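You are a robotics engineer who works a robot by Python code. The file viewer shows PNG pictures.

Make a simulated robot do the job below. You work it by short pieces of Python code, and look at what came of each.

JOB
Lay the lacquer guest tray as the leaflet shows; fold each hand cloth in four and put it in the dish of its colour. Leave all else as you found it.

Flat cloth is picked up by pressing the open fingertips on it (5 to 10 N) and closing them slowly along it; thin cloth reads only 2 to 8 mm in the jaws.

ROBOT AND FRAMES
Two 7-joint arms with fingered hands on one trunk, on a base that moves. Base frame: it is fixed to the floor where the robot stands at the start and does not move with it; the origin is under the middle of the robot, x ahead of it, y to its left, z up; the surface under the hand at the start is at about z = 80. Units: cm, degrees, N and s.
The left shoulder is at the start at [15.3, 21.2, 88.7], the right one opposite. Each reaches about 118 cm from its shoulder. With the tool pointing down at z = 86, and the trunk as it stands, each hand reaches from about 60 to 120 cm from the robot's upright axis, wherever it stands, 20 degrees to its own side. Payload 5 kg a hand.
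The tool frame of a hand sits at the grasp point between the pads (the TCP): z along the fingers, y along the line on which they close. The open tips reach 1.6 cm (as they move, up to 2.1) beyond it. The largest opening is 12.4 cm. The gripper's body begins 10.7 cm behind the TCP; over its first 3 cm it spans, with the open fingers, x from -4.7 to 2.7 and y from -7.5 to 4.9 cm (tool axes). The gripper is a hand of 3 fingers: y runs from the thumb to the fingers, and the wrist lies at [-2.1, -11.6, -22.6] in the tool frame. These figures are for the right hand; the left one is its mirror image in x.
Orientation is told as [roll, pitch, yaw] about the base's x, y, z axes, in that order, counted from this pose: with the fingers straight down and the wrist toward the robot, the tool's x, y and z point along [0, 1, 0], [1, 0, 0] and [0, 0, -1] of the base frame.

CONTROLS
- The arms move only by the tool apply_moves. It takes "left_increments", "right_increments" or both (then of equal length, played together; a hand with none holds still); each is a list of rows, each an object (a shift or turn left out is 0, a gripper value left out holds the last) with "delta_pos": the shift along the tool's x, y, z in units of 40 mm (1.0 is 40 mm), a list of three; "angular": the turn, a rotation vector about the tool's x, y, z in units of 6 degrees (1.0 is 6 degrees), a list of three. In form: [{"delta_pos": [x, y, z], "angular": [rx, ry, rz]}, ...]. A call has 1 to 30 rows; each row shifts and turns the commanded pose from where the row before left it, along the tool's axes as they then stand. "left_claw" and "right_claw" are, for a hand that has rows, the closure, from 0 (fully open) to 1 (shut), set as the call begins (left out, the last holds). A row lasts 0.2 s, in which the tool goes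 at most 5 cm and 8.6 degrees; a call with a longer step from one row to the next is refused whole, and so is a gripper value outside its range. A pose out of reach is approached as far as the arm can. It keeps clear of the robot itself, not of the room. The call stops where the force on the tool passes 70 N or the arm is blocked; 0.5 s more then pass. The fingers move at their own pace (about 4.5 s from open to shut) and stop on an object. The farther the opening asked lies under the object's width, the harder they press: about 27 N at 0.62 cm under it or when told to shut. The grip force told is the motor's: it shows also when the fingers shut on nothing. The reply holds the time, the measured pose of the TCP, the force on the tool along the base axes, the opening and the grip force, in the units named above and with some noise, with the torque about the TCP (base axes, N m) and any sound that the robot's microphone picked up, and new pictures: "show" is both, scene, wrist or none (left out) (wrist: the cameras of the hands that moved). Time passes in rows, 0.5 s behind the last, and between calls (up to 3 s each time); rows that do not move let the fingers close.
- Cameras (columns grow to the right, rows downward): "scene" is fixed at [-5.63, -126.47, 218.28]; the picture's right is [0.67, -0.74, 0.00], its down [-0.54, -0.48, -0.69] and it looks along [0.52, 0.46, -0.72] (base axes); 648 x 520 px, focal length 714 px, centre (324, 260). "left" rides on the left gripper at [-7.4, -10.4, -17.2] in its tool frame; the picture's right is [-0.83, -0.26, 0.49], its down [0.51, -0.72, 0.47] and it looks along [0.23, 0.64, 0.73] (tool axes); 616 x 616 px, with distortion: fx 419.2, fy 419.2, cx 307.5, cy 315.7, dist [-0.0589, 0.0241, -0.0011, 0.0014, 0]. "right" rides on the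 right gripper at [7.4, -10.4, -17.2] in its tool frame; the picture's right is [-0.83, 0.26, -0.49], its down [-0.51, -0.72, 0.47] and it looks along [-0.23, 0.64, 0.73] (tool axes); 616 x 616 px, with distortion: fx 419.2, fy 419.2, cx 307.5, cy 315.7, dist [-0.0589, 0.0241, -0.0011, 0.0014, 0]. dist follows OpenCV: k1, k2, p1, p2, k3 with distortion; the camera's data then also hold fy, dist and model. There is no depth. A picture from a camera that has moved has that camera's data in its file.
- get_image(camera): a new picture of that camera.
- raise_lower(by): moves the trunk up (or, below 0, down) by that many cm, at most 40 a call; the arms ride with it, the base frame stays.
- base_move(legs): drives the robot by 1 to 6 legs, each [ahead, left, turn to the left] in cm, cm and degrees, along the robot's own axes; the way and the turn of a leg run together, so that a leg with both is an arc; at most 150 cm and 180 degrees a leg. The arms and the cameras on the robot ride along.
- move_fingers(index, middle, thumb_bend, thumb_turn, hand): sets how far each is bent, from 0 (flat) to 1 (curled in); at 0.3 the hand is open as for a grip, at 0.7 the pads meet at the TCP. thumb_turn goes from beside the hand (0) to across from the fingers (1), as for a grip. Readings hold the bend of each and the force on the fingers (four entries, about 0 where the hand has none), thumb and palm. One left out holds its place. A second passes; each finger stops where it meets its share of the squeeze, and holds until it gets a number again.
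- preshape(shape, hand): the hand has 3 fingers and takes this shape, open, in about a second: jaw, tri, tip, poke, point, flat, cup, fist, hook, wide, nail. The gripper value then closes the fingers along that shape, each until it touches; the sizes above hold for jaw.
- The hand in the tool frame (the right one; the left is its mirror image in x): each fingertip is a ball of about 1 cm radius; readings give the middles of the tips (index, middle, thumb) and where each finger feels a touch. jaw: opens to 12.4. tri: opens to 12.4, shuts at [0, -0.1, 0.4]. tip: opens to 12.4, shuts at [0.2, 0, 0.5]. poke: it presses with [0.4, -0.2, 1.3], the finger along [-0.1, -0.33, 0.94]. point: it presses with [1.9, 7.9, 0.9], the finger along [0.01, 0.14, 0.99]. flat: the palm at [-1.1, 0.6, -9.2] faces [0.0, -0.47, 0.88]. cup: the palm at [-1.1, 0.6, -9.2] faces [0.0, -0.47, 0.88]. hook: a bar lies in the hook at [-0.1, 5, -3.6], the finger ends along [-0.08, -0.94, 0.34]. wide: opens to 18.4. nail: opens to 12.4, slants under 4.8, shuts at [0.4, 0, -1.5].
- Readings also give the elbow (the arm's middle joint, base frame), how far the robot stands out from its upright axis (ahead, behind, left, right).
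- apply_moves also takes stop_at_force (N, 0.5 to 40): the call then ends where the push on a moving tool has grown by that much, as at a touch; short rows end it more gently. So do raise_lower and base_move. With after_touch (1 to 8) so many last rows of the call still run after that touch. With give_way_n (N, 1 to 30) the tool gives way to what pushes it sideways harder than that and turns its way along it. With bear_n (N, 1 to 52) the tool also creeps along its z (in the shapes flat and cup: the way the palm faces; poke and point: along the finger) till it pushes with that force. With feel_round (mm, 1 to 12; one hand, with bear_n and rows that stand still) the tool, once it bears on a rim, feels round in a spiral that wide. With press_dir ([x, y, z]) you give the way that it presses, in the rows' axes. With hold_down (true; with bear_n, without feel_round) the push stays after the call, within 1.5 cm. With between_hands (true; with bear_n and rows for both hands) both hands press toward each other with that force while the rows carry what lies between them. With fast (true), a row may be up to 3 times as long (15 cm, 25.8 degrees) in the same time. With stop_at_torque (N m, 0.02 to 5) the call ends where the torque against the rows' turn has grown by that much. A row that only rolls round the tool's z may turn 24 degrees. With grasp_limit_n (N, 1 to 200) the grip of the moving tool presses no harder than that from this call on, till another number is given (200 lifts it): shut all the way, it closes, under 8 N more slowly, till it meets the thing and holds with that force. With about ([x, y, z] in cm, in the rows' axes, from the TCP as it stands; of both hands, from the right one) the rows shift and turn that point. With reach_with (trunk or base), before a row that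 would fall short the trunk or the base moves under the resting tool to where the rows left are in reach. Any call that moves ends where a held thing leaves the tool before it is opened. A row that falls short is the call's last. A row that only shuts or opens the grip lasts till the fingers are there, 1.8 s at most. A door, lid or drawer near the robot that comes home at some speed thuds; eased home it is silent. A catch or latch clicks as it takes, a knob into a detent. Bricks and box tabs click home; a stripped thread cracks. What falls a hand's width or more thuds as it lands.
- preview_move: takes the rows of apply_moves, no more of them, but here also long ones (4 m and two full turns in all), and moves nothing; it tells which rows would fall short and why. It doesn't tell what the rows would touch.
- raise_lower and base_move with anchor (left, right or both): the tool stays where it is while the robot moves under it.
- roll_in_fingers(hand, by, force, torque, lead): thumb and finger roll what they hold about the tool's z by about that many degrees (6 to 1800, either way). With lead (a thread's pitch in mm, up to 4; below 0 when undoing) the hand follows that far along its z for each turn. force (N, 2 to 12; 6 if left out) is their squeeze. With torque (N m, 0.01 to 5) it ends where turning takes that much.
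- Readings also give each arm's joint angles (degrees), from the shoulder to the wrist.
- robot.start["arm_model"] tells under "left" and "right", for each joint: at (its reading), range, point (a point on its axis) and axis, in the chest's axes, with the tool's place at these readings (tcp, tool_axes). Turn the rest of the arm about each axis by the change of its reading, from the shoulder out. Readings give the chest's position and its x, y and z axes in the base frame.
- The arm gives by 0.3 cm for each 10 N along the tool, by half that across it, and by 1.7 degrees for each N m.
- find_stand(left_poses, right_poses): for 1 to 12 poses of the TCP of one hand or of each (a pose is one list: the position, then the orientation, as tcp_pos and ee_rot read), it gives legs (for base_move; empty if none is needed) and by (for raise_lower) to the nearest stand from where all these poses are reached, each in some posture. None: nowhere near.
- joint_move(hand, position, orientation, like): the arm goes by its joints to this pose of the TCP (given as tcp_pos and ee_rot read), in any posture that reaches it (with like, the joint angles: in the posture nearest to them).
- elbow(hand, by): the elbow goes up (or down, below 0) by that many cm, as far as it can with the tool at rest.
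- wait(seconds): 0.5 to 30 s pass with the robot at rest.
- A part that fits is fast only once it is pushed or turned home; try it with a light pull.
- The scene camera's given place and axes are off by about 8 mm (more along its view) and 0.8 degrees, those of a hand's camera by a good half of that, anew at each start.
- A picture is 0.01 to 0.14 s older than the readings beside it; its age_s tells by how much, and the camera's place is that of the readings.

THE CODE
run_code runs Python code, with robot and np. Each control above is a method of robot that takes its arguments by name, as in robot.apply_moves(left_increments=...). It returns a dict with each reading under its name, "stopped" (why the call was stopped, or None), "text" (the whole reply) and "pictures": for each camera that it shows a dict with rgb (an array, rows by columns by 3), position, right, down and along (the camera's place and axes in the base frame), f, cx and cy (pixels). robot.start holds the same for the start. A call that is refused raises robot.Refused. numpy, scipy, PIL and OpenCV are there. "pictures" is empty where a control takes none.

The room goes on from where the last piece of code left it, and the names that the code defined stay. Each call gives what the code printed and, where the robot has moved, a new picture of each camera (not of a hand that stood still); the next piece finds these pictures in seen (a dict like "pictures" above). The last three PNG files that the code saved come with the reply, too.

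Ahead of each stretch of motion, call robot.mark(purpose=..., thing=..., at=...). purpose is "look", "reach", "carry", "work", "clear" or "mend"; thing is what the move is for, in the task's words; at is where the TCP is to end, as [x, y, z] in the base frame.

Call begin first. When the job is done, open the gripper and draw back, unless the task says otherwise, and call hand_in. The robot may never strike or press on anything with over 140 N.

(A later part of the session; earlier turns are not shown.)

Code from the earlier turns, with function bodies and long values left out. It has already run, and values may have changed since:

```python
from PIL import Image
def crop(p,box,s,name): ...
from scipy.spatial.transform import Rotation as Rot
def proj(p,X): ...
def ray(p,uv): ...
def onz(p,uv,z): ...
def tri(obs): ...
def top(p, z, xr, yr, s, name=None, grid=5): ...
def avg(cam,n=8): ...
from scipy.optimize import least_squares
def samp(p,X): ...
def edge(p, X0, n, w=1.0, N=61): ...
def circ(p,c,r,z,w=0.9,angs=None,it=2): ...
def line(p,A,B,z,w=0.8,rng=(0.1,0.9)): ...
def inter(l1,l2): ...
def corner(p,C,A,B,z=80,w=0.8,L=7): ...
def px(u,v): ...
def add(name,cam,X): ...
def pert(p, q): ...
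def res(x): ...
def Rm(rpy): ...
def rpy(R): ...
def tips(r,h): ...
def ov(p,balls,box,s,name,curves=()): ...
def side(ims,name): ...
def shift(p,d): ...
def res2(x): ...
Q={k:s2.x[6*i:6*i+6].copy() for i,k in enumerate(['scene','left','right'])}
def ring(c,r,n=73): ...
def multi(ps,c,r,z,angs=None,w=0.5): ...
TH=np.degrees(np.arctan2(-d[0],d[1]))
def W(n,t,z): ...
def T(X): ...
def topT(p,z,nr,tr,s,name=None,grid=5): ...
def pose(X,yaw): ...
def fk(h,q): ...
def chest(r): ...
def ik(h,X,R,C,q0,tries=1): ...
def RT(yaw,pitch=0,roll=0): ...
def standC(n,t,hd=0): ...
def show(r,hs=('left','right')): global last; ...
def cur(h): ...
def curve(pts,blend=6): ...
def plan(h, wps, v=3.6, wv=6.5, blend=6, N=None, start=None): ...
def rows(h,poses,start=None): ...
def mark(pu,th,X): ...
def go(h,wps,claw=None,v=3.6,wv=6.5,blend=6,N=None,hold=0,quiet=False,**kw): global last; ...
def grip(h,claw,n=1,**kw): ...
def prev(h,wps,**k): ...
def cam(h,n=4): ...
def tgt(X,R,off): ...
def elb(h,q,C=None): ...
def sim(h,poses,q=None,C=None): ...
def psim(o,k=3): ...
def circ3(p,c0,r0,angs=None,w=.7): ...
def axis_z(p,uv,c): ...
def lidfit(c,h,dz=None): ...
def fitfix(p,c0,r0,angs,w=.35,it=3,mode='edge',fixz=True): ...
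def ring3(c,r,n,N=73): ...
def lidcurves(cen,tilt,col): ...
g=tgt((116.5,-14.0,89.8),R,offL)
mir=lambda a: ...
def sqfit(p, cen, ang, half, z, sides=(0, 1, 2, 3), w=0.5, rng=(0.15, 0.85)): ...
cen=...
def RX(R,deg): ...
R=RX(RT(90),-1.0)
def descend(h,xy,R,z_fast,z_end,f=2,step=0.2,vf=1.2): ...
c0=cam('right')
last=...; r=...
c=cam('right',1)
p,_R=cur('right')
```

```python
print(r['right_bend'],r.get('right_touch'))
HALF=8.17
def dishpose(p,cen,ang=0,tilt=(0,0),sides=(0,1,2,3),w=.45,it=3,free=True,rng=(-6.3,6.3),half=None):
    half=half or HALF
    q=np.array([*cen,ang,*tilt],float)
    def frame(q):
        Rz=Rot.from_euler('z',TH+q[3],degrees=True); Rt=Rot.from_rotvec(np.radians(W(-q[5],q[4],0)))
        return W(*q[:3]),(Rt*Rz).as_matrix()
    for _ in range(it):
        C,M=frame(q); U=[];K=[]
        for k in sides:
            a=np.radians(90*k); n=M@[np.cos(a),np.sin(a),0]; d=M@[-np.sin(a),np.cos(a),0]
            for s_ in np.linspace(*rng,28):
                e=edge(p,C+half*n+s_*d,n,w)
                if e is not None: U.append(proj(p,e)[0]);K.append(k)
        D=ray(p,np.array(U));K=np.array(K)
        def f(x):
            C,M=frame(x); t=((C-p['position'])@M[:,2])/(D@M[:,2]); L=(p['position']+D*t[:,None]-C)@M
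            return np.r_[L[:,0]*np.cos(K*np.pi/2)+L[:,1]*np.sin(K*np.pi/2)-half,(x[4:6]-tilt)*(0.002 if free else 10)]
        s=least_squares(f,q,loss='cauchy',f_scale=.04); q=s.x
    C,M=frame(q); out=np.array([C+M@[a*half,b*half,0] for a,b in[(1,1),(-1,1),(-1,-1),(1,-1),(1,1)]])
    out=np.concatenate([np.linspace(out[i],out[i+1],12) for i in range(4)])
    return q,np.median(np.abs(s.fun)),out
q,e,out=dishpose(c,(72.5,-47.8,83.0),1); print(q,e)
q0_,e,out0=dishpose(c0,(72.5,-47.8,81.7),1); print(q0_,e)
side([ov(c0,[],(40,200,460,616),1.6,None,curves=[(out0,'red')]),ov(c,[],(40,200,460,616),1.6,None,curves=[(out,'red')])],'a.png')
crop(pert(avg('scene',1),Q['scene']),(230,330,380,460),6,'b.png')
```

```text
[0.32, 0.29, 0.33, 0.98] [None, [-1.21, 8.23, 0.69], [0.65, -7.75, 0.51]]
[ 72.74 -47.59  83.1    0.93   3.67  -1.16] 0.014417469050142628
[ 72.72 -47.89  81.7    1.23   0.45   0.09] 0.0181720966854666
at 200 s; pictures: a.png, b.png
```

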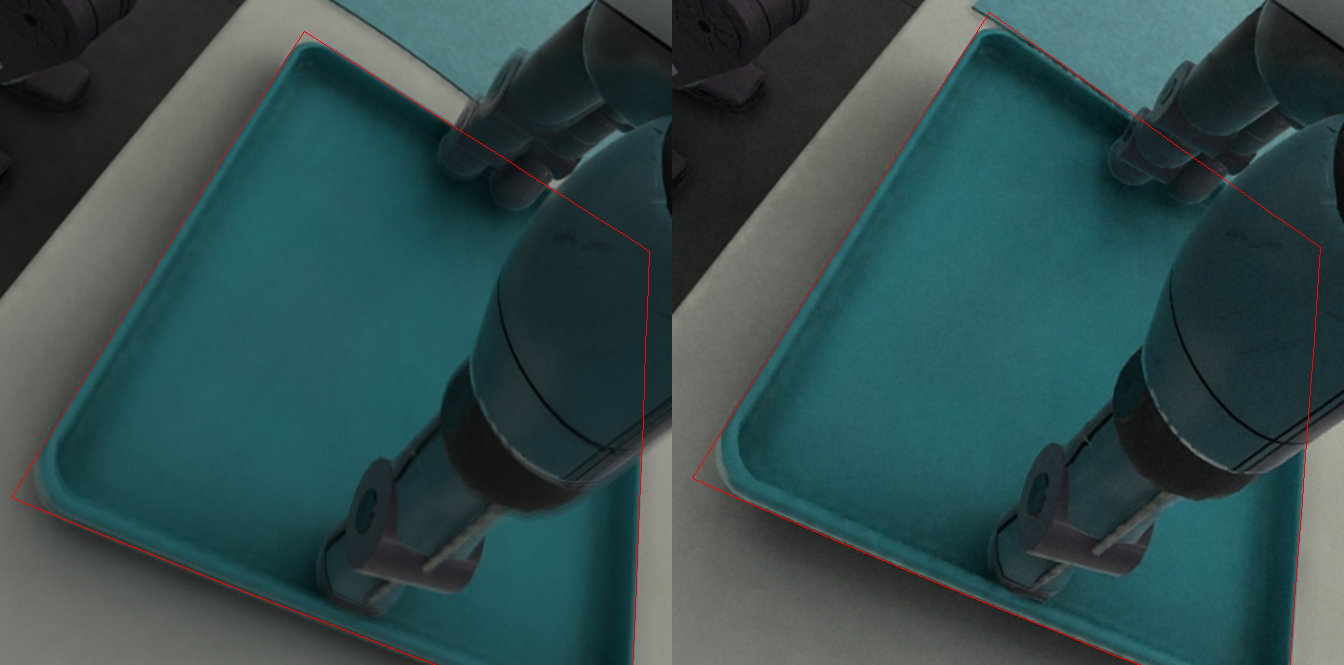

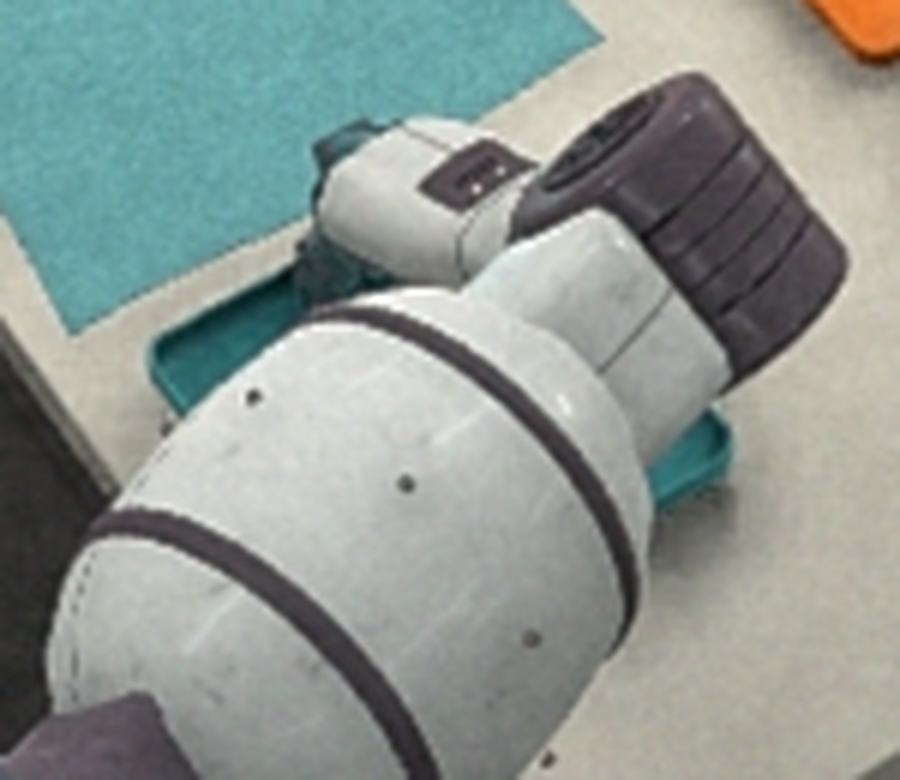

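```python
p,_R=cur('right')
mark('mend','teal dish',(p[0],p[1],82.2))
r=go('right',[((p[0],p[1],82.15),R)],v=0.5,stop_at_force=3)
r=robot.move_fingers(hand='right',index=0.29,middle=0.295,thumb_bend=0.30); show(r,('right',)); print(r['right_fingertips'],r.get('right_touch'),r['right_bend'])
c=cam('right',1); q,e,out=dishpose(c,(72.7,-47.7,81.7),1); print(q,e)
```

```text
t 201.8 stopped stopped in row 5 (right hand): the force on the tool changed by as much as was asked; the commanded pose now lies on the row's line, as far along as the tool got
  right T [ 72.4  -47.91  82.27] rot [ 0.2 -0.7 90.4] F [0.2, 0.2, 0.3] tq [0.07, -0.03, 0.02] w 11.8 g 0.0 ff [0.0, 21.2, 0.0, 0.1, 21.0, 0.0] 
     q [96.5, 102.9, -59.1, 118.9, 132.5, -75.7, -78.4] elb [ 31.82 -70.13 107.8 ]
  > right joints allow a turn about the tool's z of: [70.0, -70.0]
  > stopped in row 5 (right hand): the force on the tool changed by as much as was asked; the commanded pose now lies on the row's line, as far along as the tool got
t 203.2 stopped None
  right T [ 72.41 -47.88  82.31] rot [ 0.2 -0.9 90.4] F [0.3, 0.1, 0.6] tq [0.07, -0.02, 0.02] w 12.12 g 7.1 ff [0.0, 5.9, 0.0, 0.0, 6.8, 0.0] 
     q [96.5, 102.9, -59.1, 118.9, 132.7, -75.7, -78.5] elb [ 31.72 -70.17 107.8 ]
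[[0.93, 6.79, 0.46], [-1.58, 7.01, 0.43], [0.61, -6.74, 0.23]] [None, [-1.45, 7.92, 0.63], [1.0, -7.83, 1.0]] [0.33, 0.31, 0.16, 0.98]
[ 72.65 -47.79  81.75   0.74  -0.82  -0.4 ] 0.025988949151404483
at 203 s; pictures: scene, right
```

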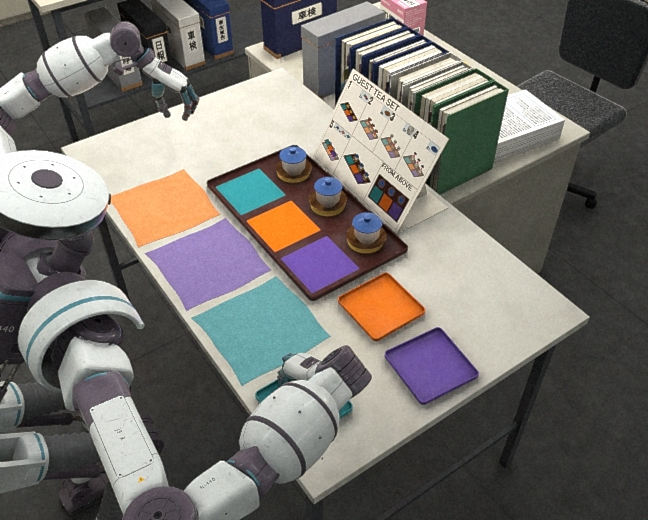

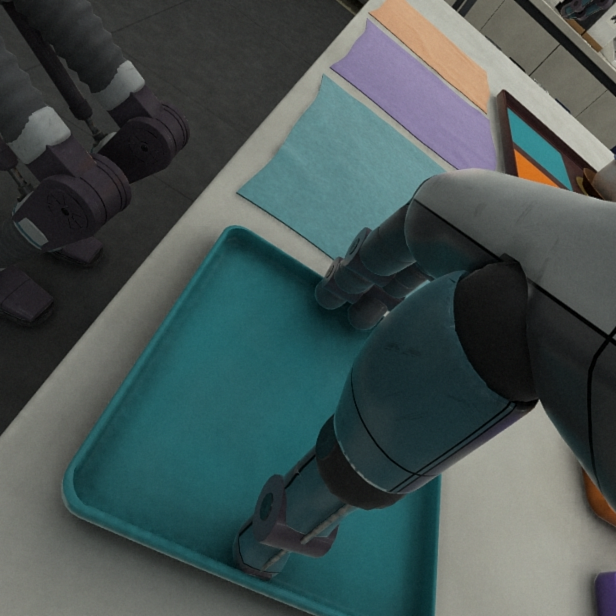

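```python
r=robot.move_fingers(hand='right',index=0.27); show(r,('right',)); print(r['right_fingertips'],r.get('right_touch'),r['right_bend'])
```

```text
t 204.2 stopped None
  right T [ 72.43 -47.9   82.29] rot [ 0.1 -1.  90.4] F [0.6, -0.3, 0.9] tq [0.12, -0.02, -0.02] w 12.45 g 14.2 ff [6.0, 8.3, 0.0, 0.0, 14.7, 0.1] 
     q [96.5, 102.9, -59.2, 118.9, 132.7, -75.6, -78.6] elb [ 31.72 -70.17 107.8 ]
[[0.99, 7.44, 0.21], [-1.53, 7.54, 0.33], [0.27, -6.54, 0.46]] [[0.4, 8.41, 0.91], [-1.58, 8.39, 0.67], [0.83, -7.63, 1.13]] [0.29, 0.28, 0.32, 0.98]
at 204 s; pictures: scene, right
```

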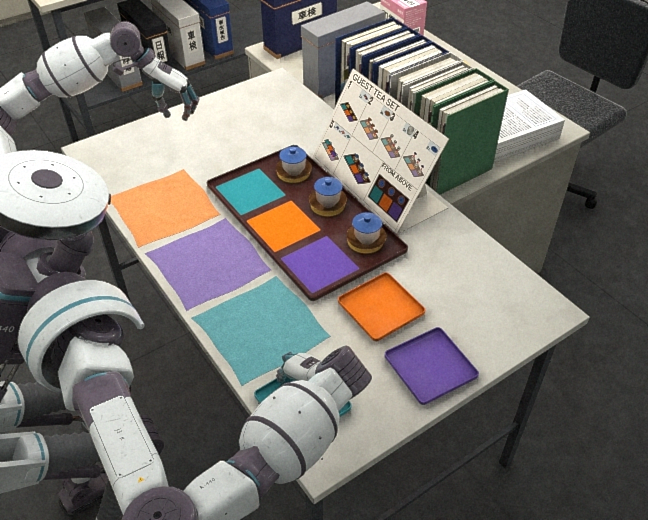

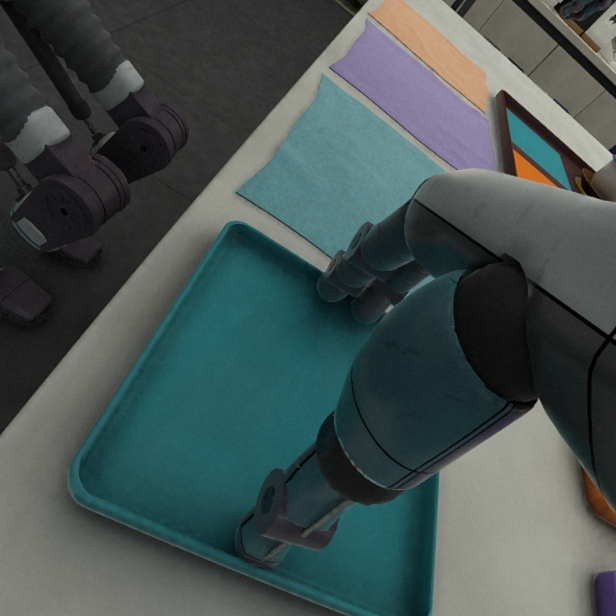

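```python
p,_R=cur('right')
mark('carry','teal dish',(100.6,22.2,82.7))
r=go('right',[(p+[0,0,3.6],R)],v=1.0); print(r['right_fingertips'],r.get('right_touch'))
c=cam('right',1); p,Rr=cur('right'); q,e,out=dishpose(c,p+[0.25,0.5,-.55],1); print(q,e,q[:3]-p)
ff=r['right_finger forces']
assert min(ff[0],ff[1])>2 and ff[4]>8 and abs(q[4])<3 and abs(q[5])<3 and abs(q[2]-p[2]+.55)<.4
offD=q[:3]-p
R=RX(RT(90-q[3]),-1.0)
g=np.array([100.85,22.6,85.3])-np.r_[offD[:2],0]
r=go('right',[((99,8,86.2),R),(g,R)],v=3.4,blend=10); print(r['right_fingertips'],r.get('right_touch'))
c=cam('right',1); p,Rr=cur('right'); q,e,out=dishpose(c,p+offD,0); print(q,e,q[:3]-p)
side([Image.fromarray(topT(c,q[2],(88,114),(10,36),26)),Image.fromarray(topT(c,81.9,(88,114),(10,36),26))],'a.png')
```

```text
t 205.3 stopped stopped in row 4 (right hand): the held thing left the tool; the commanded pose is now the measured one
  right T [ 72.41 -47.89  84.84] rot [-0.  -1.  89.9] F [0.2, 0.1, 0.1] tq [-0.03, 0.03, 0.01] w 14.59 g 0.0 ff [0.0, 0.0, 0.0, 0.0, 0.0, 0.0] 
     q [97.4, 103.2, -56.7, 118.8, 133.8, -77.7, -76.6] elb [ 31.49 -70.12 108.01]
  > right joints allow a turn about the tool's z of: [80.0, -60.0]
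  > stopped in row 4 (right hand): the held thing left the tool; the commanded pose is now the measured one
[[0.94, 7.58, 0.12], [-1.64, 7.37, 0.49], [0.47, -8.37, -0.3]] None
[ 72.33 -47.2   83.72   3.05  -5.01  -3.47] 0.14339608234376833 [-0.08  0.69 -1.12]
Traceback (most recent call last):
  File "code74", line 7, in <module>
    assert min(ff[0],ff[1])>2 and ff[4]>8 and abs(q[4])<3 and abs(q[5])<3 and abs(q[2]-p[2]+.55)<.4
           ^^^^^^^^^^^^^^^^^^^^^^^^^^^^^^^^^^^^^^^^^^^^^^^^^^^^^^^^^^^^^^^^^^^^^^^^^^^^^^^^^^^^^^^^
AssertionError
at 205 s; pictures: scene, right
```

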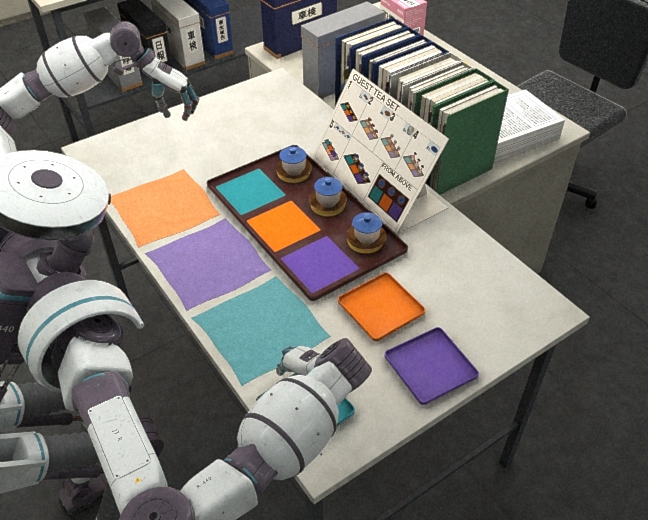

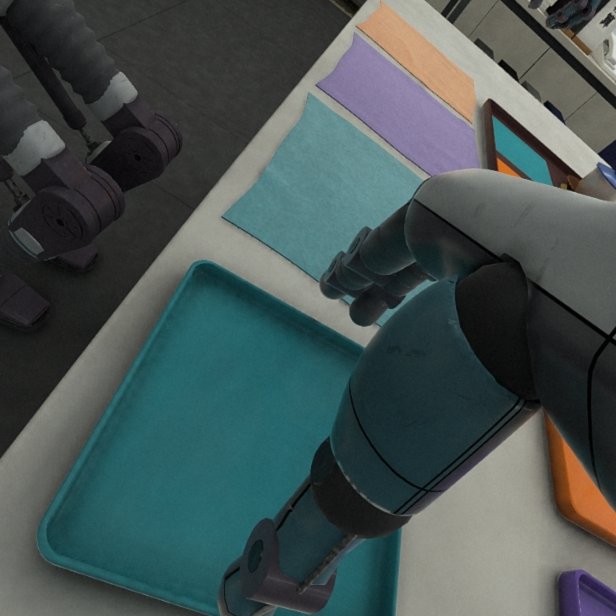

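```python
c=cam('right',3); q,e,out=dishpose(c,(72.7,-47.8,81.7),1,w=.7,free=False); print(q,e)
ov(c,[],(20,230,440,616),2,'a.png',curves=[(out,'red')])
qT=q
R=RX(RT(90+q[3]),-10)
wall=q[:3]+np.array([np.sin(np.radians(q[3])),-np.cos(np.radians(q[3])),0])*8.05
print(wall)
ps=plan('right',[((72.5,-56,84.5),R),((72.5,-56,82),R)])+plan('right',[((72.5,-56,87),R),((100.8,14.5,87),R),((100.8,14.5,82.5),R)],start=(np.array((72.5,-56,82.)),R))
psim(sim('right',ps),4)
```

```text
[ 72.39 -48.77  81.72   3.01   0.    -0.  ] 0.009979927474893735
[ 72.81 -56.81  81.72]
   [ 72.42 -48.95  84.8 ] [ 97. 104. -58. 117. 136. -79. -79.] 0.0 [ 31.21 -70.05 108.09]
   [ 72.5 -56.   82. ] [ 97. 103. -64. 105. 143. -85. -95.] 0.01 [ 31.48 -70.13 107.67]
   [ 75.39 -48.8   87.  ] [ 99.  99. -57. 110. 142. -83. -82.] 0.0 [ 34.52 -70.54 105.99]
   [ 80.71 -35.56  87.  ] [100.  85. -53. 116. 133. -76. -64.] 0.0 [ 44.35 -70.13 100.61]
   [ 86.02 -22.31  87.  ] [105.  68. -54. 117. 122. -72. -47.] 0.0 [ 56.95 -65.81  95.52]
   [91.34 -9.07 87.  ] [111.  51. -60. 112. 111. -70. -36.] 0.0 [ 68.62 -57.59  93.3 ]
   [96.66  4.18 87.  ] [115.  34. -64. 101. 104. -68. -31.] 0.0 [ 77.41 -46.75  93.31]
   [100.8   14.5   83.39] [115.  22. -68.  89. 100. -65. -32.] 0.0 [ 81.47 -37.29  92.33]
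   [100.8  14.5  82.5] [115.  22. -68.  89. 100. -64. -32.] 0.01 [ 81.35 -37.34  91.87]
at 205 s; pictures: a.png
```

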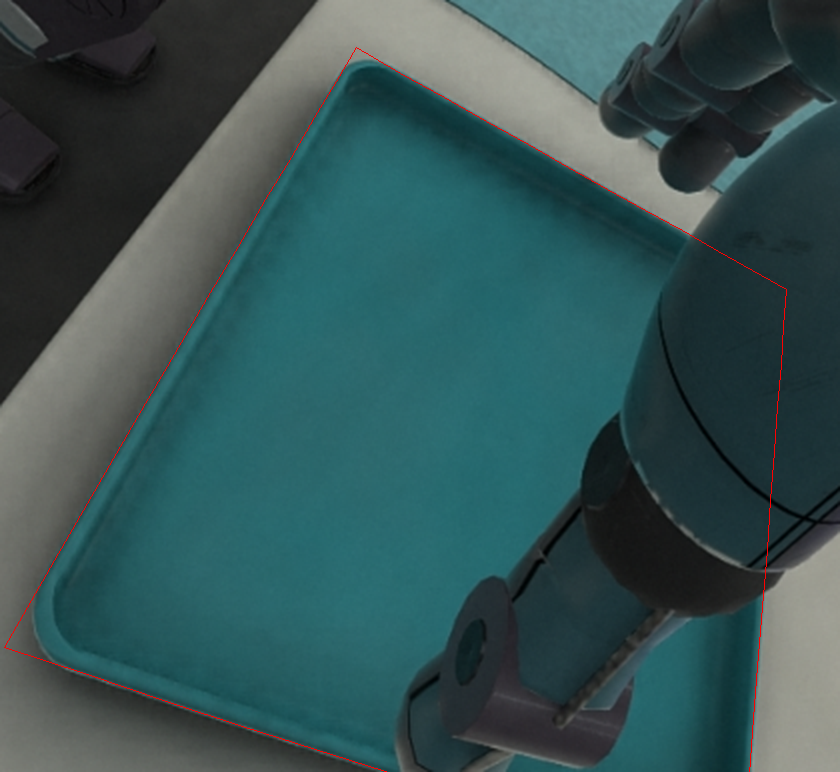

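```python
mark('mend','teal dish',(72.55,-57,82.1))
r=go('right',[((72.55,-56.97,84.3),R)],claw=0.83,N=18,show='wrist'); print(r['right_fingertips'],r['right_bend'])
c=cam('right',2); q,e,out=dishpose(c,qT[:3],3,w=.5,free=False); print(q,e); print(T(tips(r,'right')))
ov(c,[(X,.85,'red') for X in tips(r,'right')],(20,130,440,616),2,'a.png',curves=[(out,'red')])
```

```text
t 209.3 stopped None
  right T [ 72.52 -57.    84.22] rot [  0.2 -10.   92.8] F [0.3, 0.0, 0.1] tq [-0.01, 0.04, 0.03] w 1.84 g 0.0 ff [0.0, 0.0, 0.0, 0.0, 0.1, 0.0] 
     q [96.3, 103.5, -61.2, 103.3, 143.4, -87.3, -94.3] elb [ 31.38 -70.05 108.  ]
  > right joints allow a turn about the tool's z of: [110.0, -50.0]
[[0.79, 2.0, 0.51], [-1.57, 1.98, 0.51], [0.04, -2.13, 0.4]] [0.63, 0.63, 0.64, 1.0]
[ 72.2  -48.55  81.47   3.08  -0.    -0.  ] 0.026280477629260446
[[ 71.63 -54.99  84.07]
 [ 73.99 -54.89  84.06]
 [ 72.58 -59.03  83.46]]
at 209 s; pictures: scene, right, a.png
```

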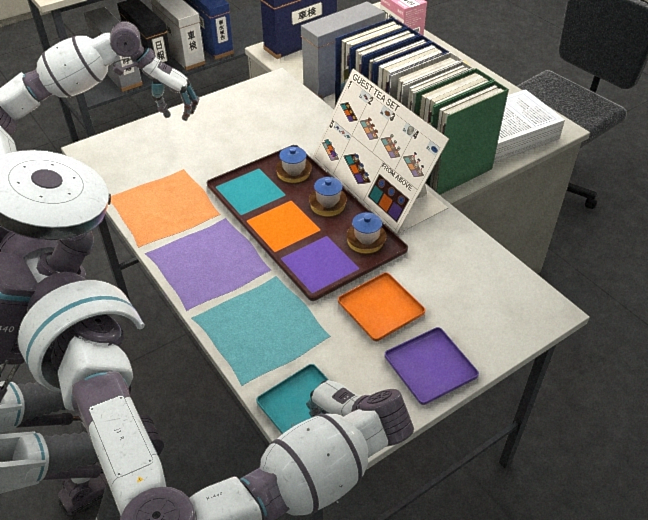

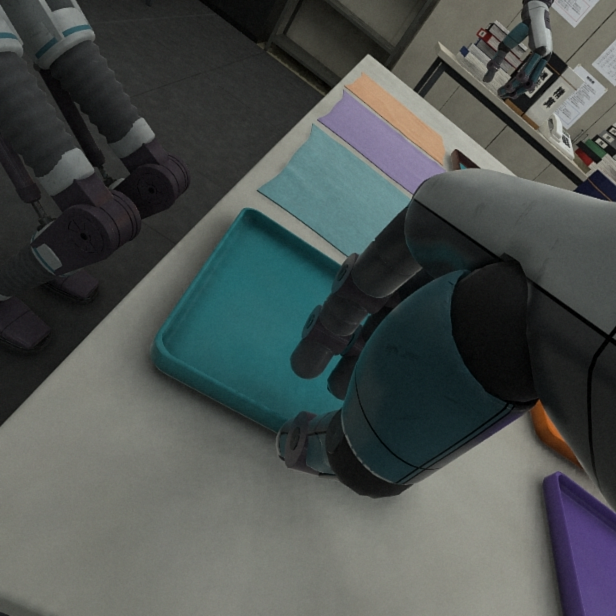

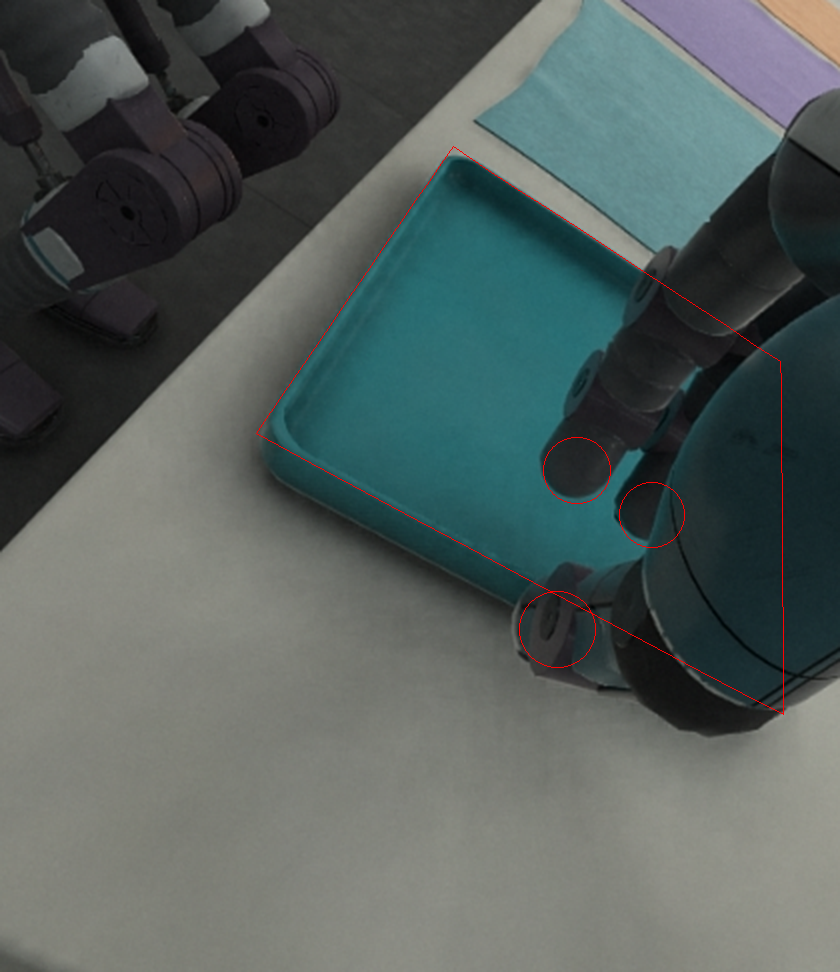

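```python
r=descend('right',(72.5,-56.9),R,82.5,81.2); print(r['right_fingertips'],r.get('right_touch'))
assert r['stopped'] and cur('right')[0][2]<82.3
r=grip('right',1.0); print(r['right_fingertips'],r.get('right_touch'))
c=cam('right',1); q,e,out=dishpose(c,(72.3,-48.6,81.6),3,w=.5,sides=(1,2,3)); print(q,e)
```

```text
t 211.3 stopped stopped in row 8 (right hand): the force on the tool changed by as much as was asked; the commanded pose now lies on the row's line, as far along as the tool got
  right T [ 72.51 -56.85  82.32] rot [-0.  -9.8 93.1] F [0.4, 0.1, 0.5] tq [-0.04, 0.04, 0.03] w 1.99 g 0.1 ff [0.0, 0.1, 0.1, 0.0, 0.3, 0.0] 
     q [95.3, 103.3, -62.6, 103.7, 142.9, -85.5, -96.0] elb [ 31.52 -70.12 107.9 ]
  > right joints allow a turn about the tool's z of: [110.0, -50.0]
  > stopped in row 8 (right hand): the force on the tool changed by as much as was asked; the commanded pose now lies on the row's line, as far along as the tool got
[[0.79, 2.0, 0.51], [-1.57, 1.98, 0.51], [0.04, -2.13, 0.4]] [None, None, [0.45, -2.56, 1.68]]
Traceback (most recent call last):
  File "code77", line 3, in <module>
    assert r['stopped'] and cur('right')[0][2]<82.3
           ^^^^^^^^^^^^^^^^^^^^^^^^^^^^^^^^^^^^^^^^
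AssertionError
at 211 s; pictures: scene, right
```

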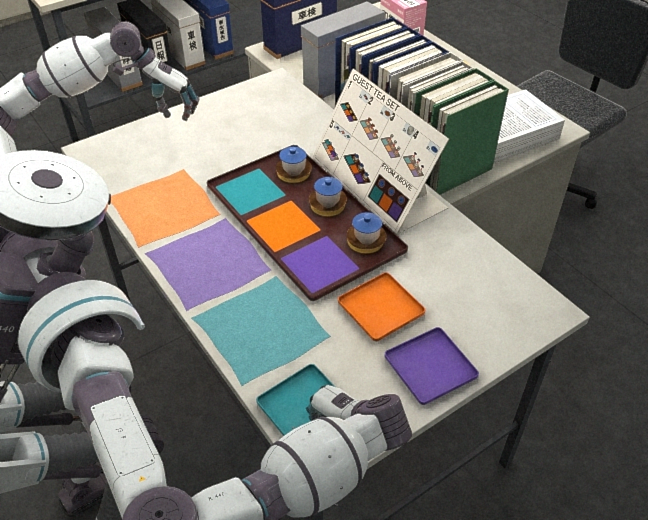

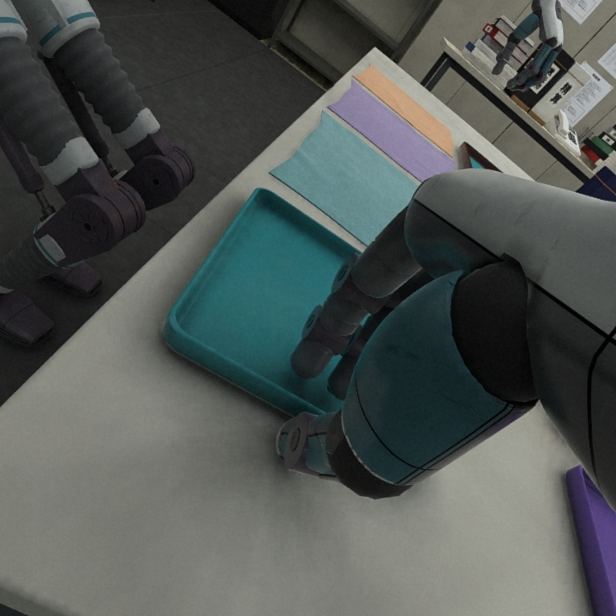

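```python
c=cam('right',4); q,e,out=dishpose(c,(72.3,-48.6,81.6),3,w=.4,sides=(1,2),free=False,half=8.17); print(q,e)
a=np.radians(3.05); cen=np.array([72.35,-48.7]); nR=np.array([np.sin(a),-np.cos(a)]); dR=np.array([np.cos(a),np.sin(a)])
cur_=[]
for z,col in [(81.7,'red'),(81.2,'orange'),(80.7,'yellow'),(80.2,'lime'),(79.8,'cyan')]:
    cur_.append((np.array([W(*(cen+8.17*nR+s_*dR),z) for s_ in np.linspace(-5,-2,5)]),col))
ov(c,[(X,.85,'red') for X in tips(last,'right')],(150,290,370,490),5,'a.png',curves=cur_)
```

```text
Traceback (most recent call last):
  File "code78", line 2, in <module>
    c=cam('right',4); q,e,out=dishpose(c,(72.3,-48.6,81.6),3,w=.4,sides=(1,2),free=False,half=8.17); print(q,e)
                              ~~~~~~~~^^^^^^^^^^^^^^^^^^^^^^^^^^^^^^^^^^^^^^^^^^^^^^^^^^^^^^^^^^^^^
  File "code71", line 17, in dishpose
    D=ray(p,np.array(U));K=np.array(K)
  File "code2", line 16, in ray
    n=cv2.undistortPoints(uv.reshape(-1,1,2),K,np.array(p['dist'],float) if 'dist' in p else None).reshape(-1,2)
      ~~~~~~~~~~~~~~~~~~~^^^^^^^^^^^^^^^^^^^^^^^^^^^^^^^^^^^^^^^^^^^^^^^^^^^^^^^^^^^^^^^^^^^^^^^^^
cv2.error: OpenCV(4.12.0) /io/opencv/modules/calib3d/src/undistort.dispatch.cpp:347: error: (-215:Assertion failed) CV_IS_MAT(_src) && CV_IS_MAT(_dst) && (_src->rows == 1 || _src->cols == 1) && (_dst->rows == 1 || _dst->cols == 1) && _src->cols + _src->rows - 1 == _dst->rows + _dst->cols - 1 && (CV_MAT_TYPE(_src->type) == CV_32FC2 || CV_MAT_TYPE(_src->type) == CV_64FC2) && (CV_MAT_TYPE(_dst->type) == CV_32FC2 || CV_MAT_TYPE(_dst->type) == CV_64FC2) in function 'cvUndistortPointsInternal'
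at 211 s; pictures: none, as the robot has not moved
```

```python
a=np.radians(3.05); cen=np.array([72.35,-48.7]); nR=np.array([np.sin(a),-np.cos(a)]); dR=np.array([np.cos(a),np.sin(a)])
cur_=[]
for z,col in [(81.7,'red'),(81.2,'orange'),(80.7,'yellow'),(80.2,'lime'),(79.8,'cyan')]:
    cur_.append((np.array([W(*(cen+8.17*nR+s_*dR),z) for s_ in np.linspace(-5,-2,5)]),col))
ov(c,[(X,.85,'red') for X in tips(last,'right')],(150,290,370,490),5,'a.png',curves=cur_)
```

```text
at 211 s; pictures: a.png
```

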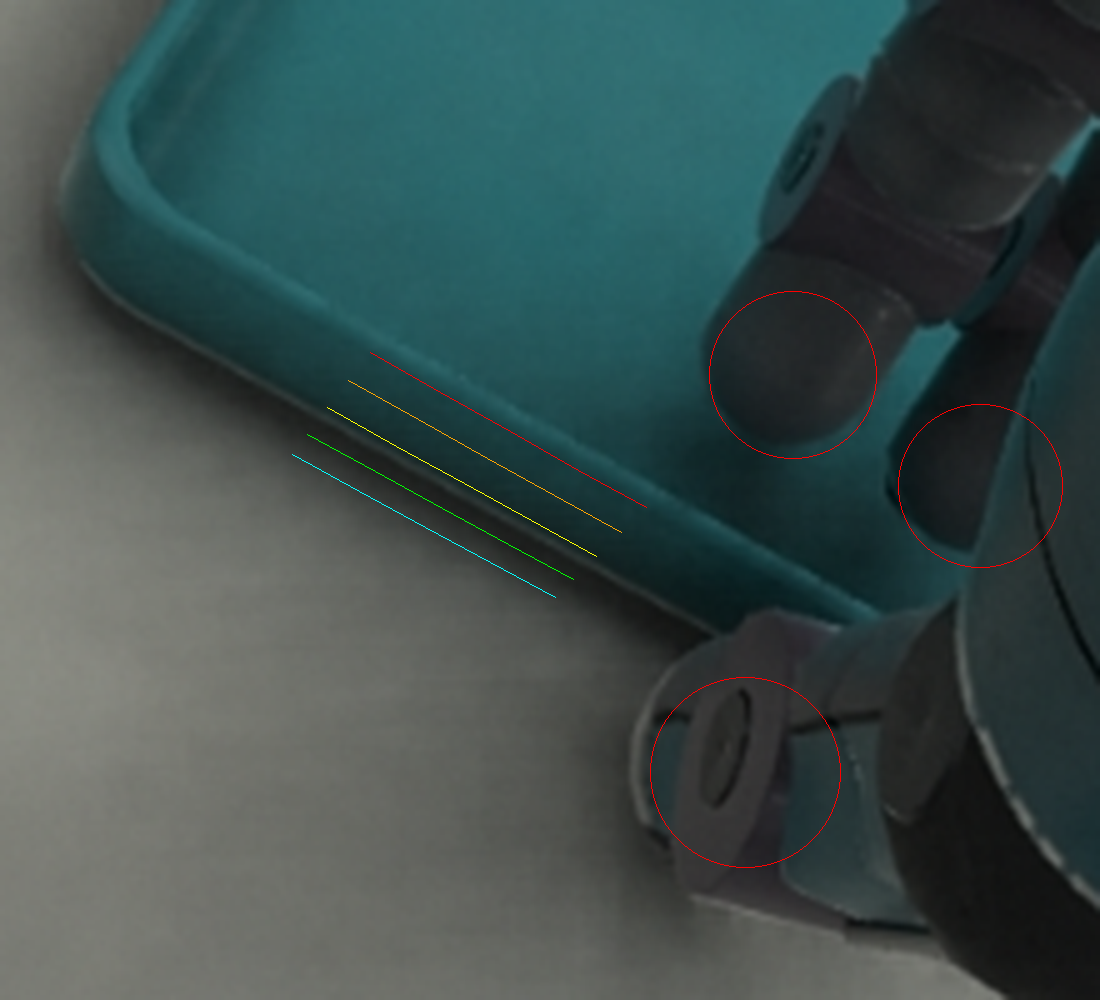

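```python
R=RX(RT(93),-4)
ps=[(np.array([72.5,-56.87,82.25]),RX(RT(93),-7)),(np.array([72.5,-56.87,82.17]),R)]+[(np.array([72.5,-56.87,z]),R) for z in (82.05,81.93,81.8,81.7)]
r=robot.apply_moves(right_increments=rows('right',ps),stop_at_force=3); show(r,('right',)); print(r['right_fingertips'],r.get('right_touch'))
r=grip('right',1.0); print(r['right_fingertips'],r.get('right_touch'))
```

```text
t 213.0 stopped stopped in row 6 (right hand): the force on the tool changed by as much as was asked; the commanded pose now lies on the row's line, as far along as the tool got
  right T [ 72.54 -56.88  82.1 ] rot [-0.2 -4.4 93.1] F [0.4, -0.3, 0.6] tq [0.02, 0.04, 0.03] w 2.01 g 0.2 ff [0.5, 0.0, 0.0, 0.1, 0.1, 0.1] 
     q [94.9, 103.9, -60.9, 106.4, 137.9, -83.9, -93.3] elb [ 31.29 -70.06 108.31]
  > right joints allow a turn about the tool's z of: [100.0, -50.0]
  > stopped in row 6 (right hand): the force on the tool changed by as much as was asked; the commanded pose now lies on the row's line, as far along as the tool got
[[0.79, 2.0, 0.51], [-1.57, 1.98, 0.51], [0.04, -2.18, 0.4]] [[1.32, 2.08, 1.73], None, None]
t 214.5 stopped None
  right T [ 72.52 -56.88  82.09] rot [-0.1 -4.5 93.1] F [0.4, -0.1, 1.1] tq [0.05, 0.12, 0.06] w 0.0 g 28.0 ff [23.9, 8.0, 0.0, 0.0, 23.7, 0.0] 
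     q [94.9, 103.8, -60.8, 106.3, 137.9, -84.0, -93.2] elb [ 31.29 -70.06 108.31]
  > right joints allow a turn about the tool's z of: [100.0, -50.0]
[[0.65, 0.67, 0.4], [-1.66, 0.78, 0.42], [-0.02, -0.96, 0.27]] [[0.72, 0.3, 0.76], [-1.67, 0.1, 0.44], [-0.08, -0.18, 0.31]]
at 215 s; pictures: scene, right
```

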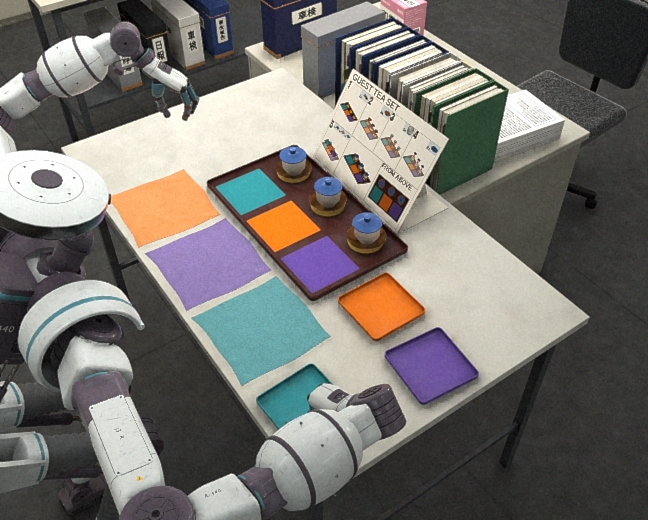

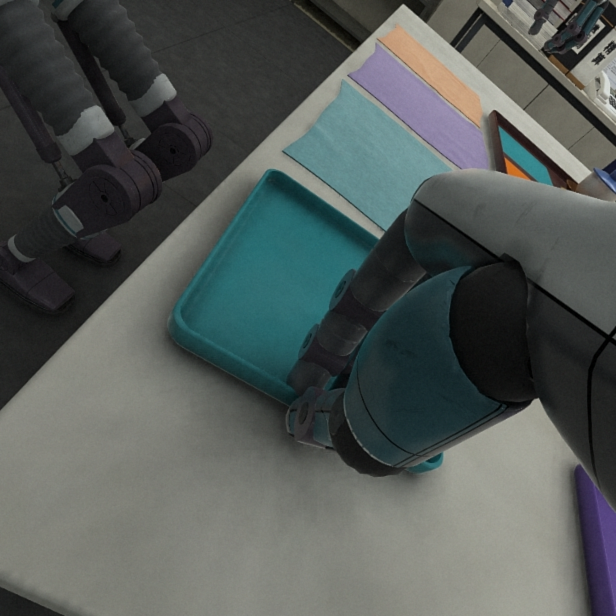

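```python
c0=cam('right',1)
p,_R=cur('right')
mark('carry','teal dish',(100.6,14.5,82.7))
r=go('right',[(p+[0,0,3],None)],v=0.8); print(r['right_fingertips'],r.get('right_touch'))
c=cam('right',2)
side([ov(c0,[],(140,140,460,500),2,None),ov(c,[],(140,140,460,500),2,None)],'a.png')
crop(pert(avg('scene',2),Q['scene']),(230,330,380,460),6,'b.png')
```

```text
t 216.0 stopped None
  right T [ 72.52 -56.92  85.1 ] rot [-0.3 -4.2 93.1] F [0.3, -0.1, -0.7] tq [-0.05, 0.07, 0.02] w 0.0 g 27.2 ff [16.1, 8.5, 0.0, 0.0, 24.6, 0.0] 
     q [95.7, 104.1, -57.9, 106.2, 138.5, -86.6, -91.0] elb [ 30.95 -69.95 108.59]
  > right joints allow a turn about the tool's z of: [100.0, -50.0]
[[0.68, 0.83, 0.49], [-1.66, 0.78, 0.42], [-0.02, -0.94, 0.24]] [[0.68, 0.26, 0.4], [-1.63, 0.13, 0.35], [0.05, -0.28, 0.35]]
at 216 s; pictures: scene, right, a.png, b.png
```

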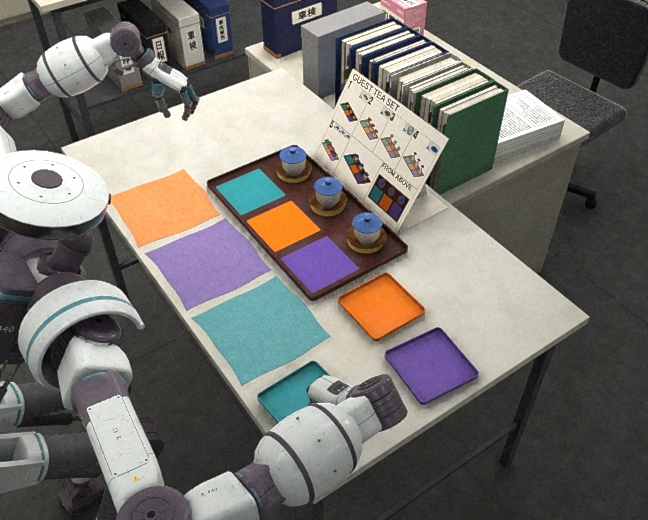

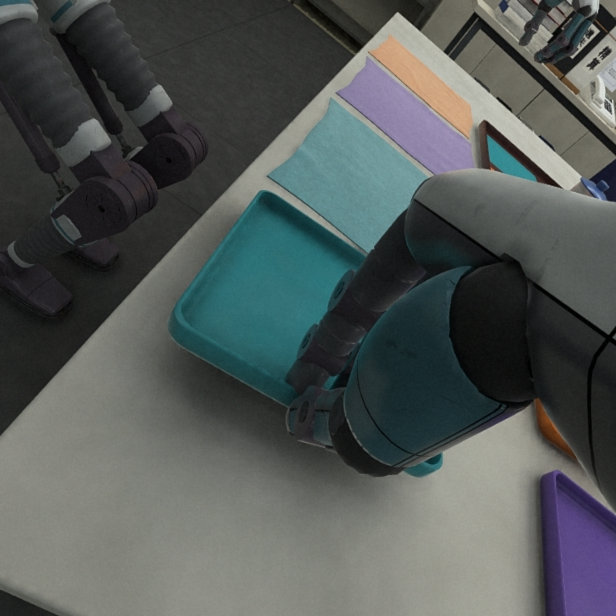

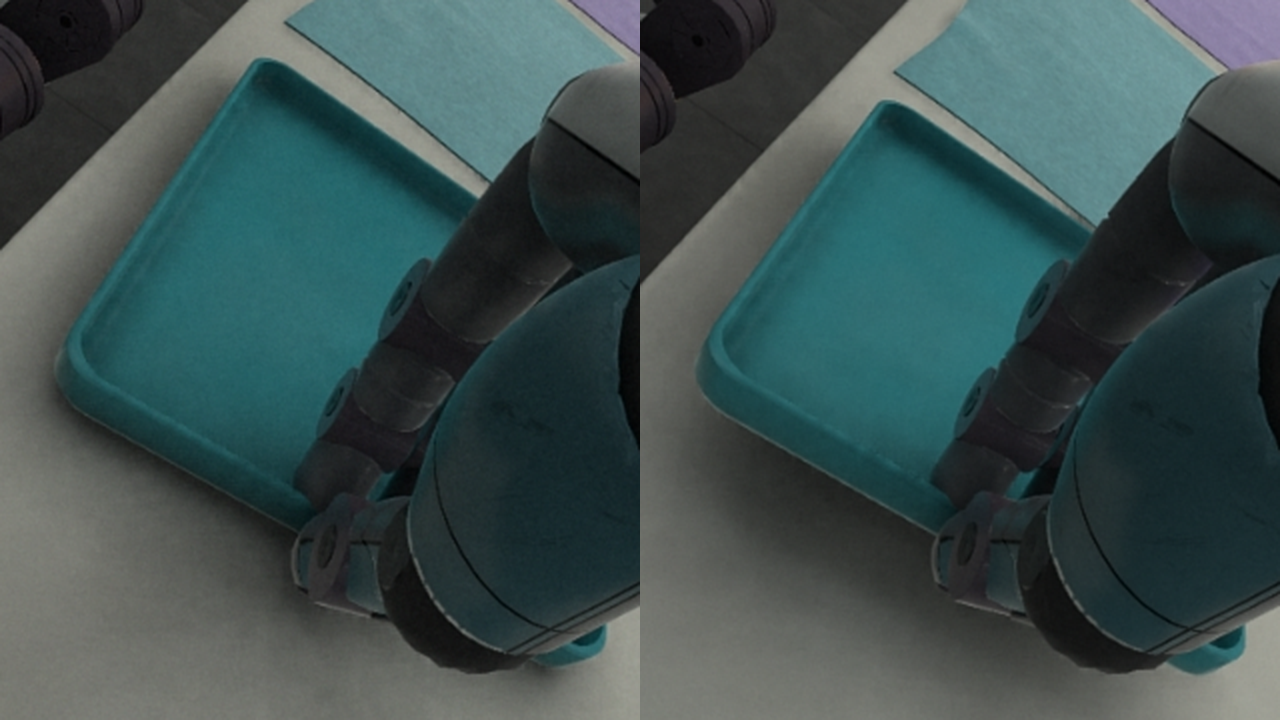

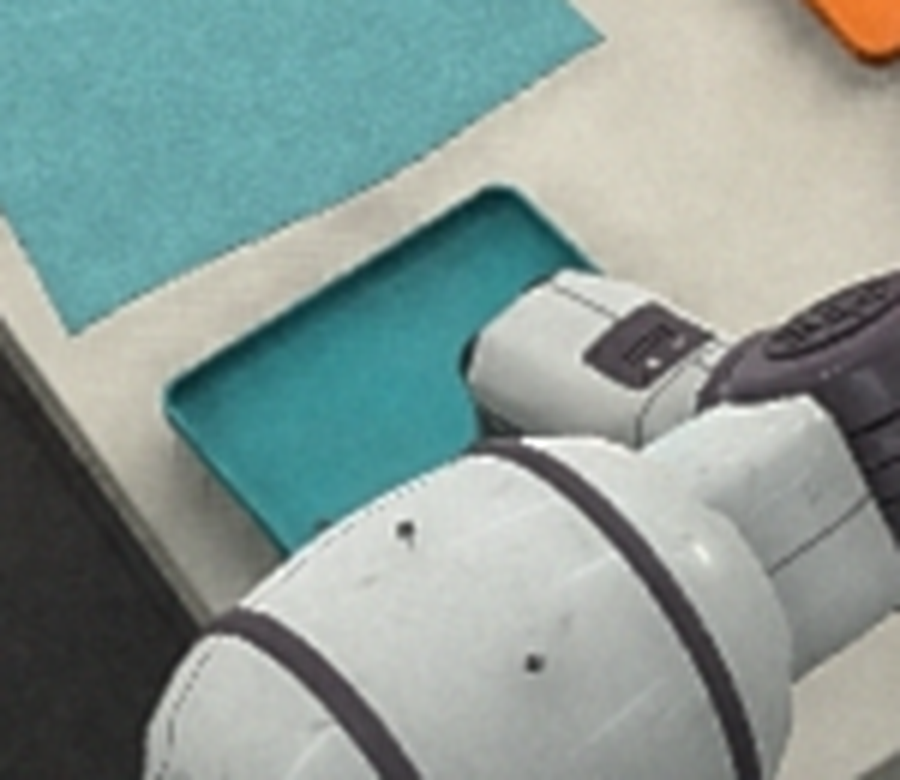

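```python
def hingefit(c,hinge,ang,t0=5,side_=3,w=.7):
    # hinge: middle of the pinched wall's top outer edge (table axes); dish extends to the left (side_=3) or right (side_=1)
    sg=1 if side_==3 else -1
    x=np.array([0,0,ang,t0,0.])
    def fr(x):
        M=(Rot.from_euler('z',TH+x[2],degrees=True)*Rot.from_euler('x',-sg*x[3],degrees=True)*Rot.from_euler('y',x[4],degrees=True)).as_matrix()
        return W(*(np.array(hinge)+[x[0],x[1],0]))+sg*HALF*M[:,1],M
    for it in range(4):
        C,M=fr(x);U=[];K=[]
        for k,rg in ((4-side_,(-6.5,6.5)),(2,(-6.5,6.5))):
            a=np.radians(90*k); n=M@[np.cos(a),np.sin(a),0]; d=M@[-np.sin(a),np.cos(a),0]
            for s_ in np.linspace(*rg,30):
                e=edge(c,C+HALF*n+s_*d,n,w if it<2 else .35)
                if e is not None:U.append(proj(c,e)[0]);K.append(k)
        D=ray(c,np.array(U));K=np.array(K)
        def f(x):
            C,M=fr(x); t=((C-c['position'])@M[:,2])/(D@M[:,2]); L=(c['position']+D*t[:,None]-C)@M
            return np.r_[L[:,0]*np.cos(K*np.pi/2)+L[:,1]*np.sin(K*np.pi/2)-HALF,x[1]*3,x[4]*0.05]
        s=least_squares(f,x,loss='cauchy',f_scale=.05);x=s.x
    C,M=fr(x); out=np.array([C+M@[a*HALF,b*HALF,0] for a,b in[(1,1),(-1,1),(-1,-1),(1,-1),(1,1)]])
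    out=np.concatenate([np.linspace(out[i],out[i+1],12) for i in range(4)])
    return x,T(C),np.median(np.abs(s.fun)),out
p,Rr=cur('right')
x0_,C0_,e0_,o0=hingefit(c0,(72.75,-56.85,81.6),3,0); print(x0_,C0_,e0_)
x,C,e,o=hingefit(c,p+[.23,.03,-.5],3,8); print(x,C,e)
side([ov(c0,[],(140,140,460,500),2,None,curves=[(o0,'red')]),ov(c,[],(140,140,460,500),2,None,curves=[(o,'red')])],'a.png')
```

```text
[ 0.04 -0.    3.46 -0.17  0.22] [ 72.3  -48.7   81.62] 0.011476517974714766
[ 0.02 -0.    2.22  6.66 -0.05] [ 72.45 -48.78  83.65] 0.01766868550007139
at 216 s; pictures: a.png
```

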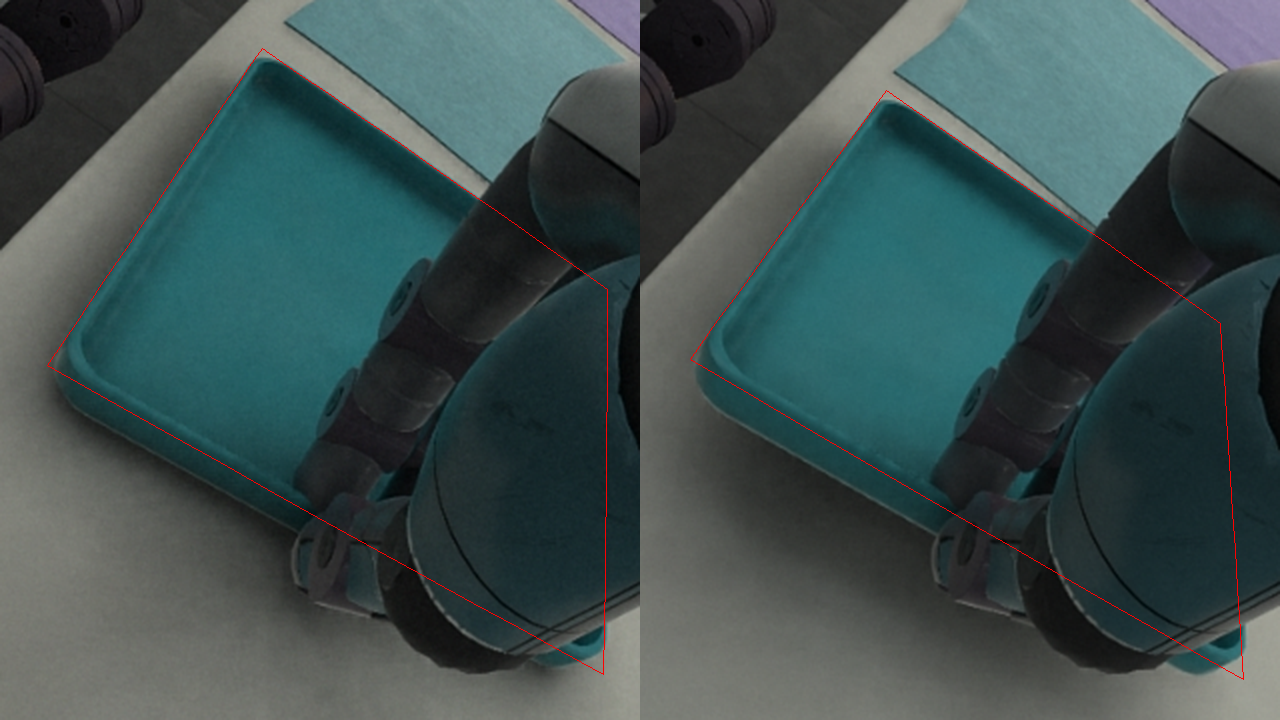

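```python
R=RX(RT(90.5),-10)
g=np.array([100.55,14.3,85.6])
r=go('right',[(p+[0.5,1,2.3],RX(RT(93),-9)),((99.5,4,87.3),R),(g,R)],v=3.2,blend=8); print(r['right_fingertips'],r.get('right_touch'))
c=cam('right',2); p,Rr=cur('right')
x,C,e,o=hingefit(c,p+[.23,.07,-.5],0,1); print(x,C,e)
ov(c,[],(0,100,460,616),2,'a.png',curves=[(o,'red')])
_=topT(c,80.5,(88,116),(-6,36),24,'b.png',grid=2)
```

```text
t 221.8 stopped None
  right T [100.62  14.31  85.48] rot [ 0.2 -9.9 90.4] F [0.2, 0.0, -0.7] tq [-0.05, 0.04, 0.01] w 0.0 g 27.4 ff [16.1, 8.8, 0.0, 0.1, 24.9, 0.0] 
     q [116.0, 22.3, -66.6, 90.8, 97.9, -65.7, -27.3] elb [ 81.5  -37.57  92.77]
  > right joints allow a turn about the tool's z of: [190.0, -140.0]
[[0.68, 0.83, 0.49], [-1.67, 0.78, 0.4], [-0.02, -0.94, 0.24]] [[0.8, 0.2, 0.3], [-1.56, 0.06, 0.31], [-0.08, -0.19, 0.36]]
[-0.01 -0.   -1.48  2.27 -0.32] [101.05  22.54  84.66] 0.008220153083057014
at 222 s; pictures: scene, right, a.png, b.png
```

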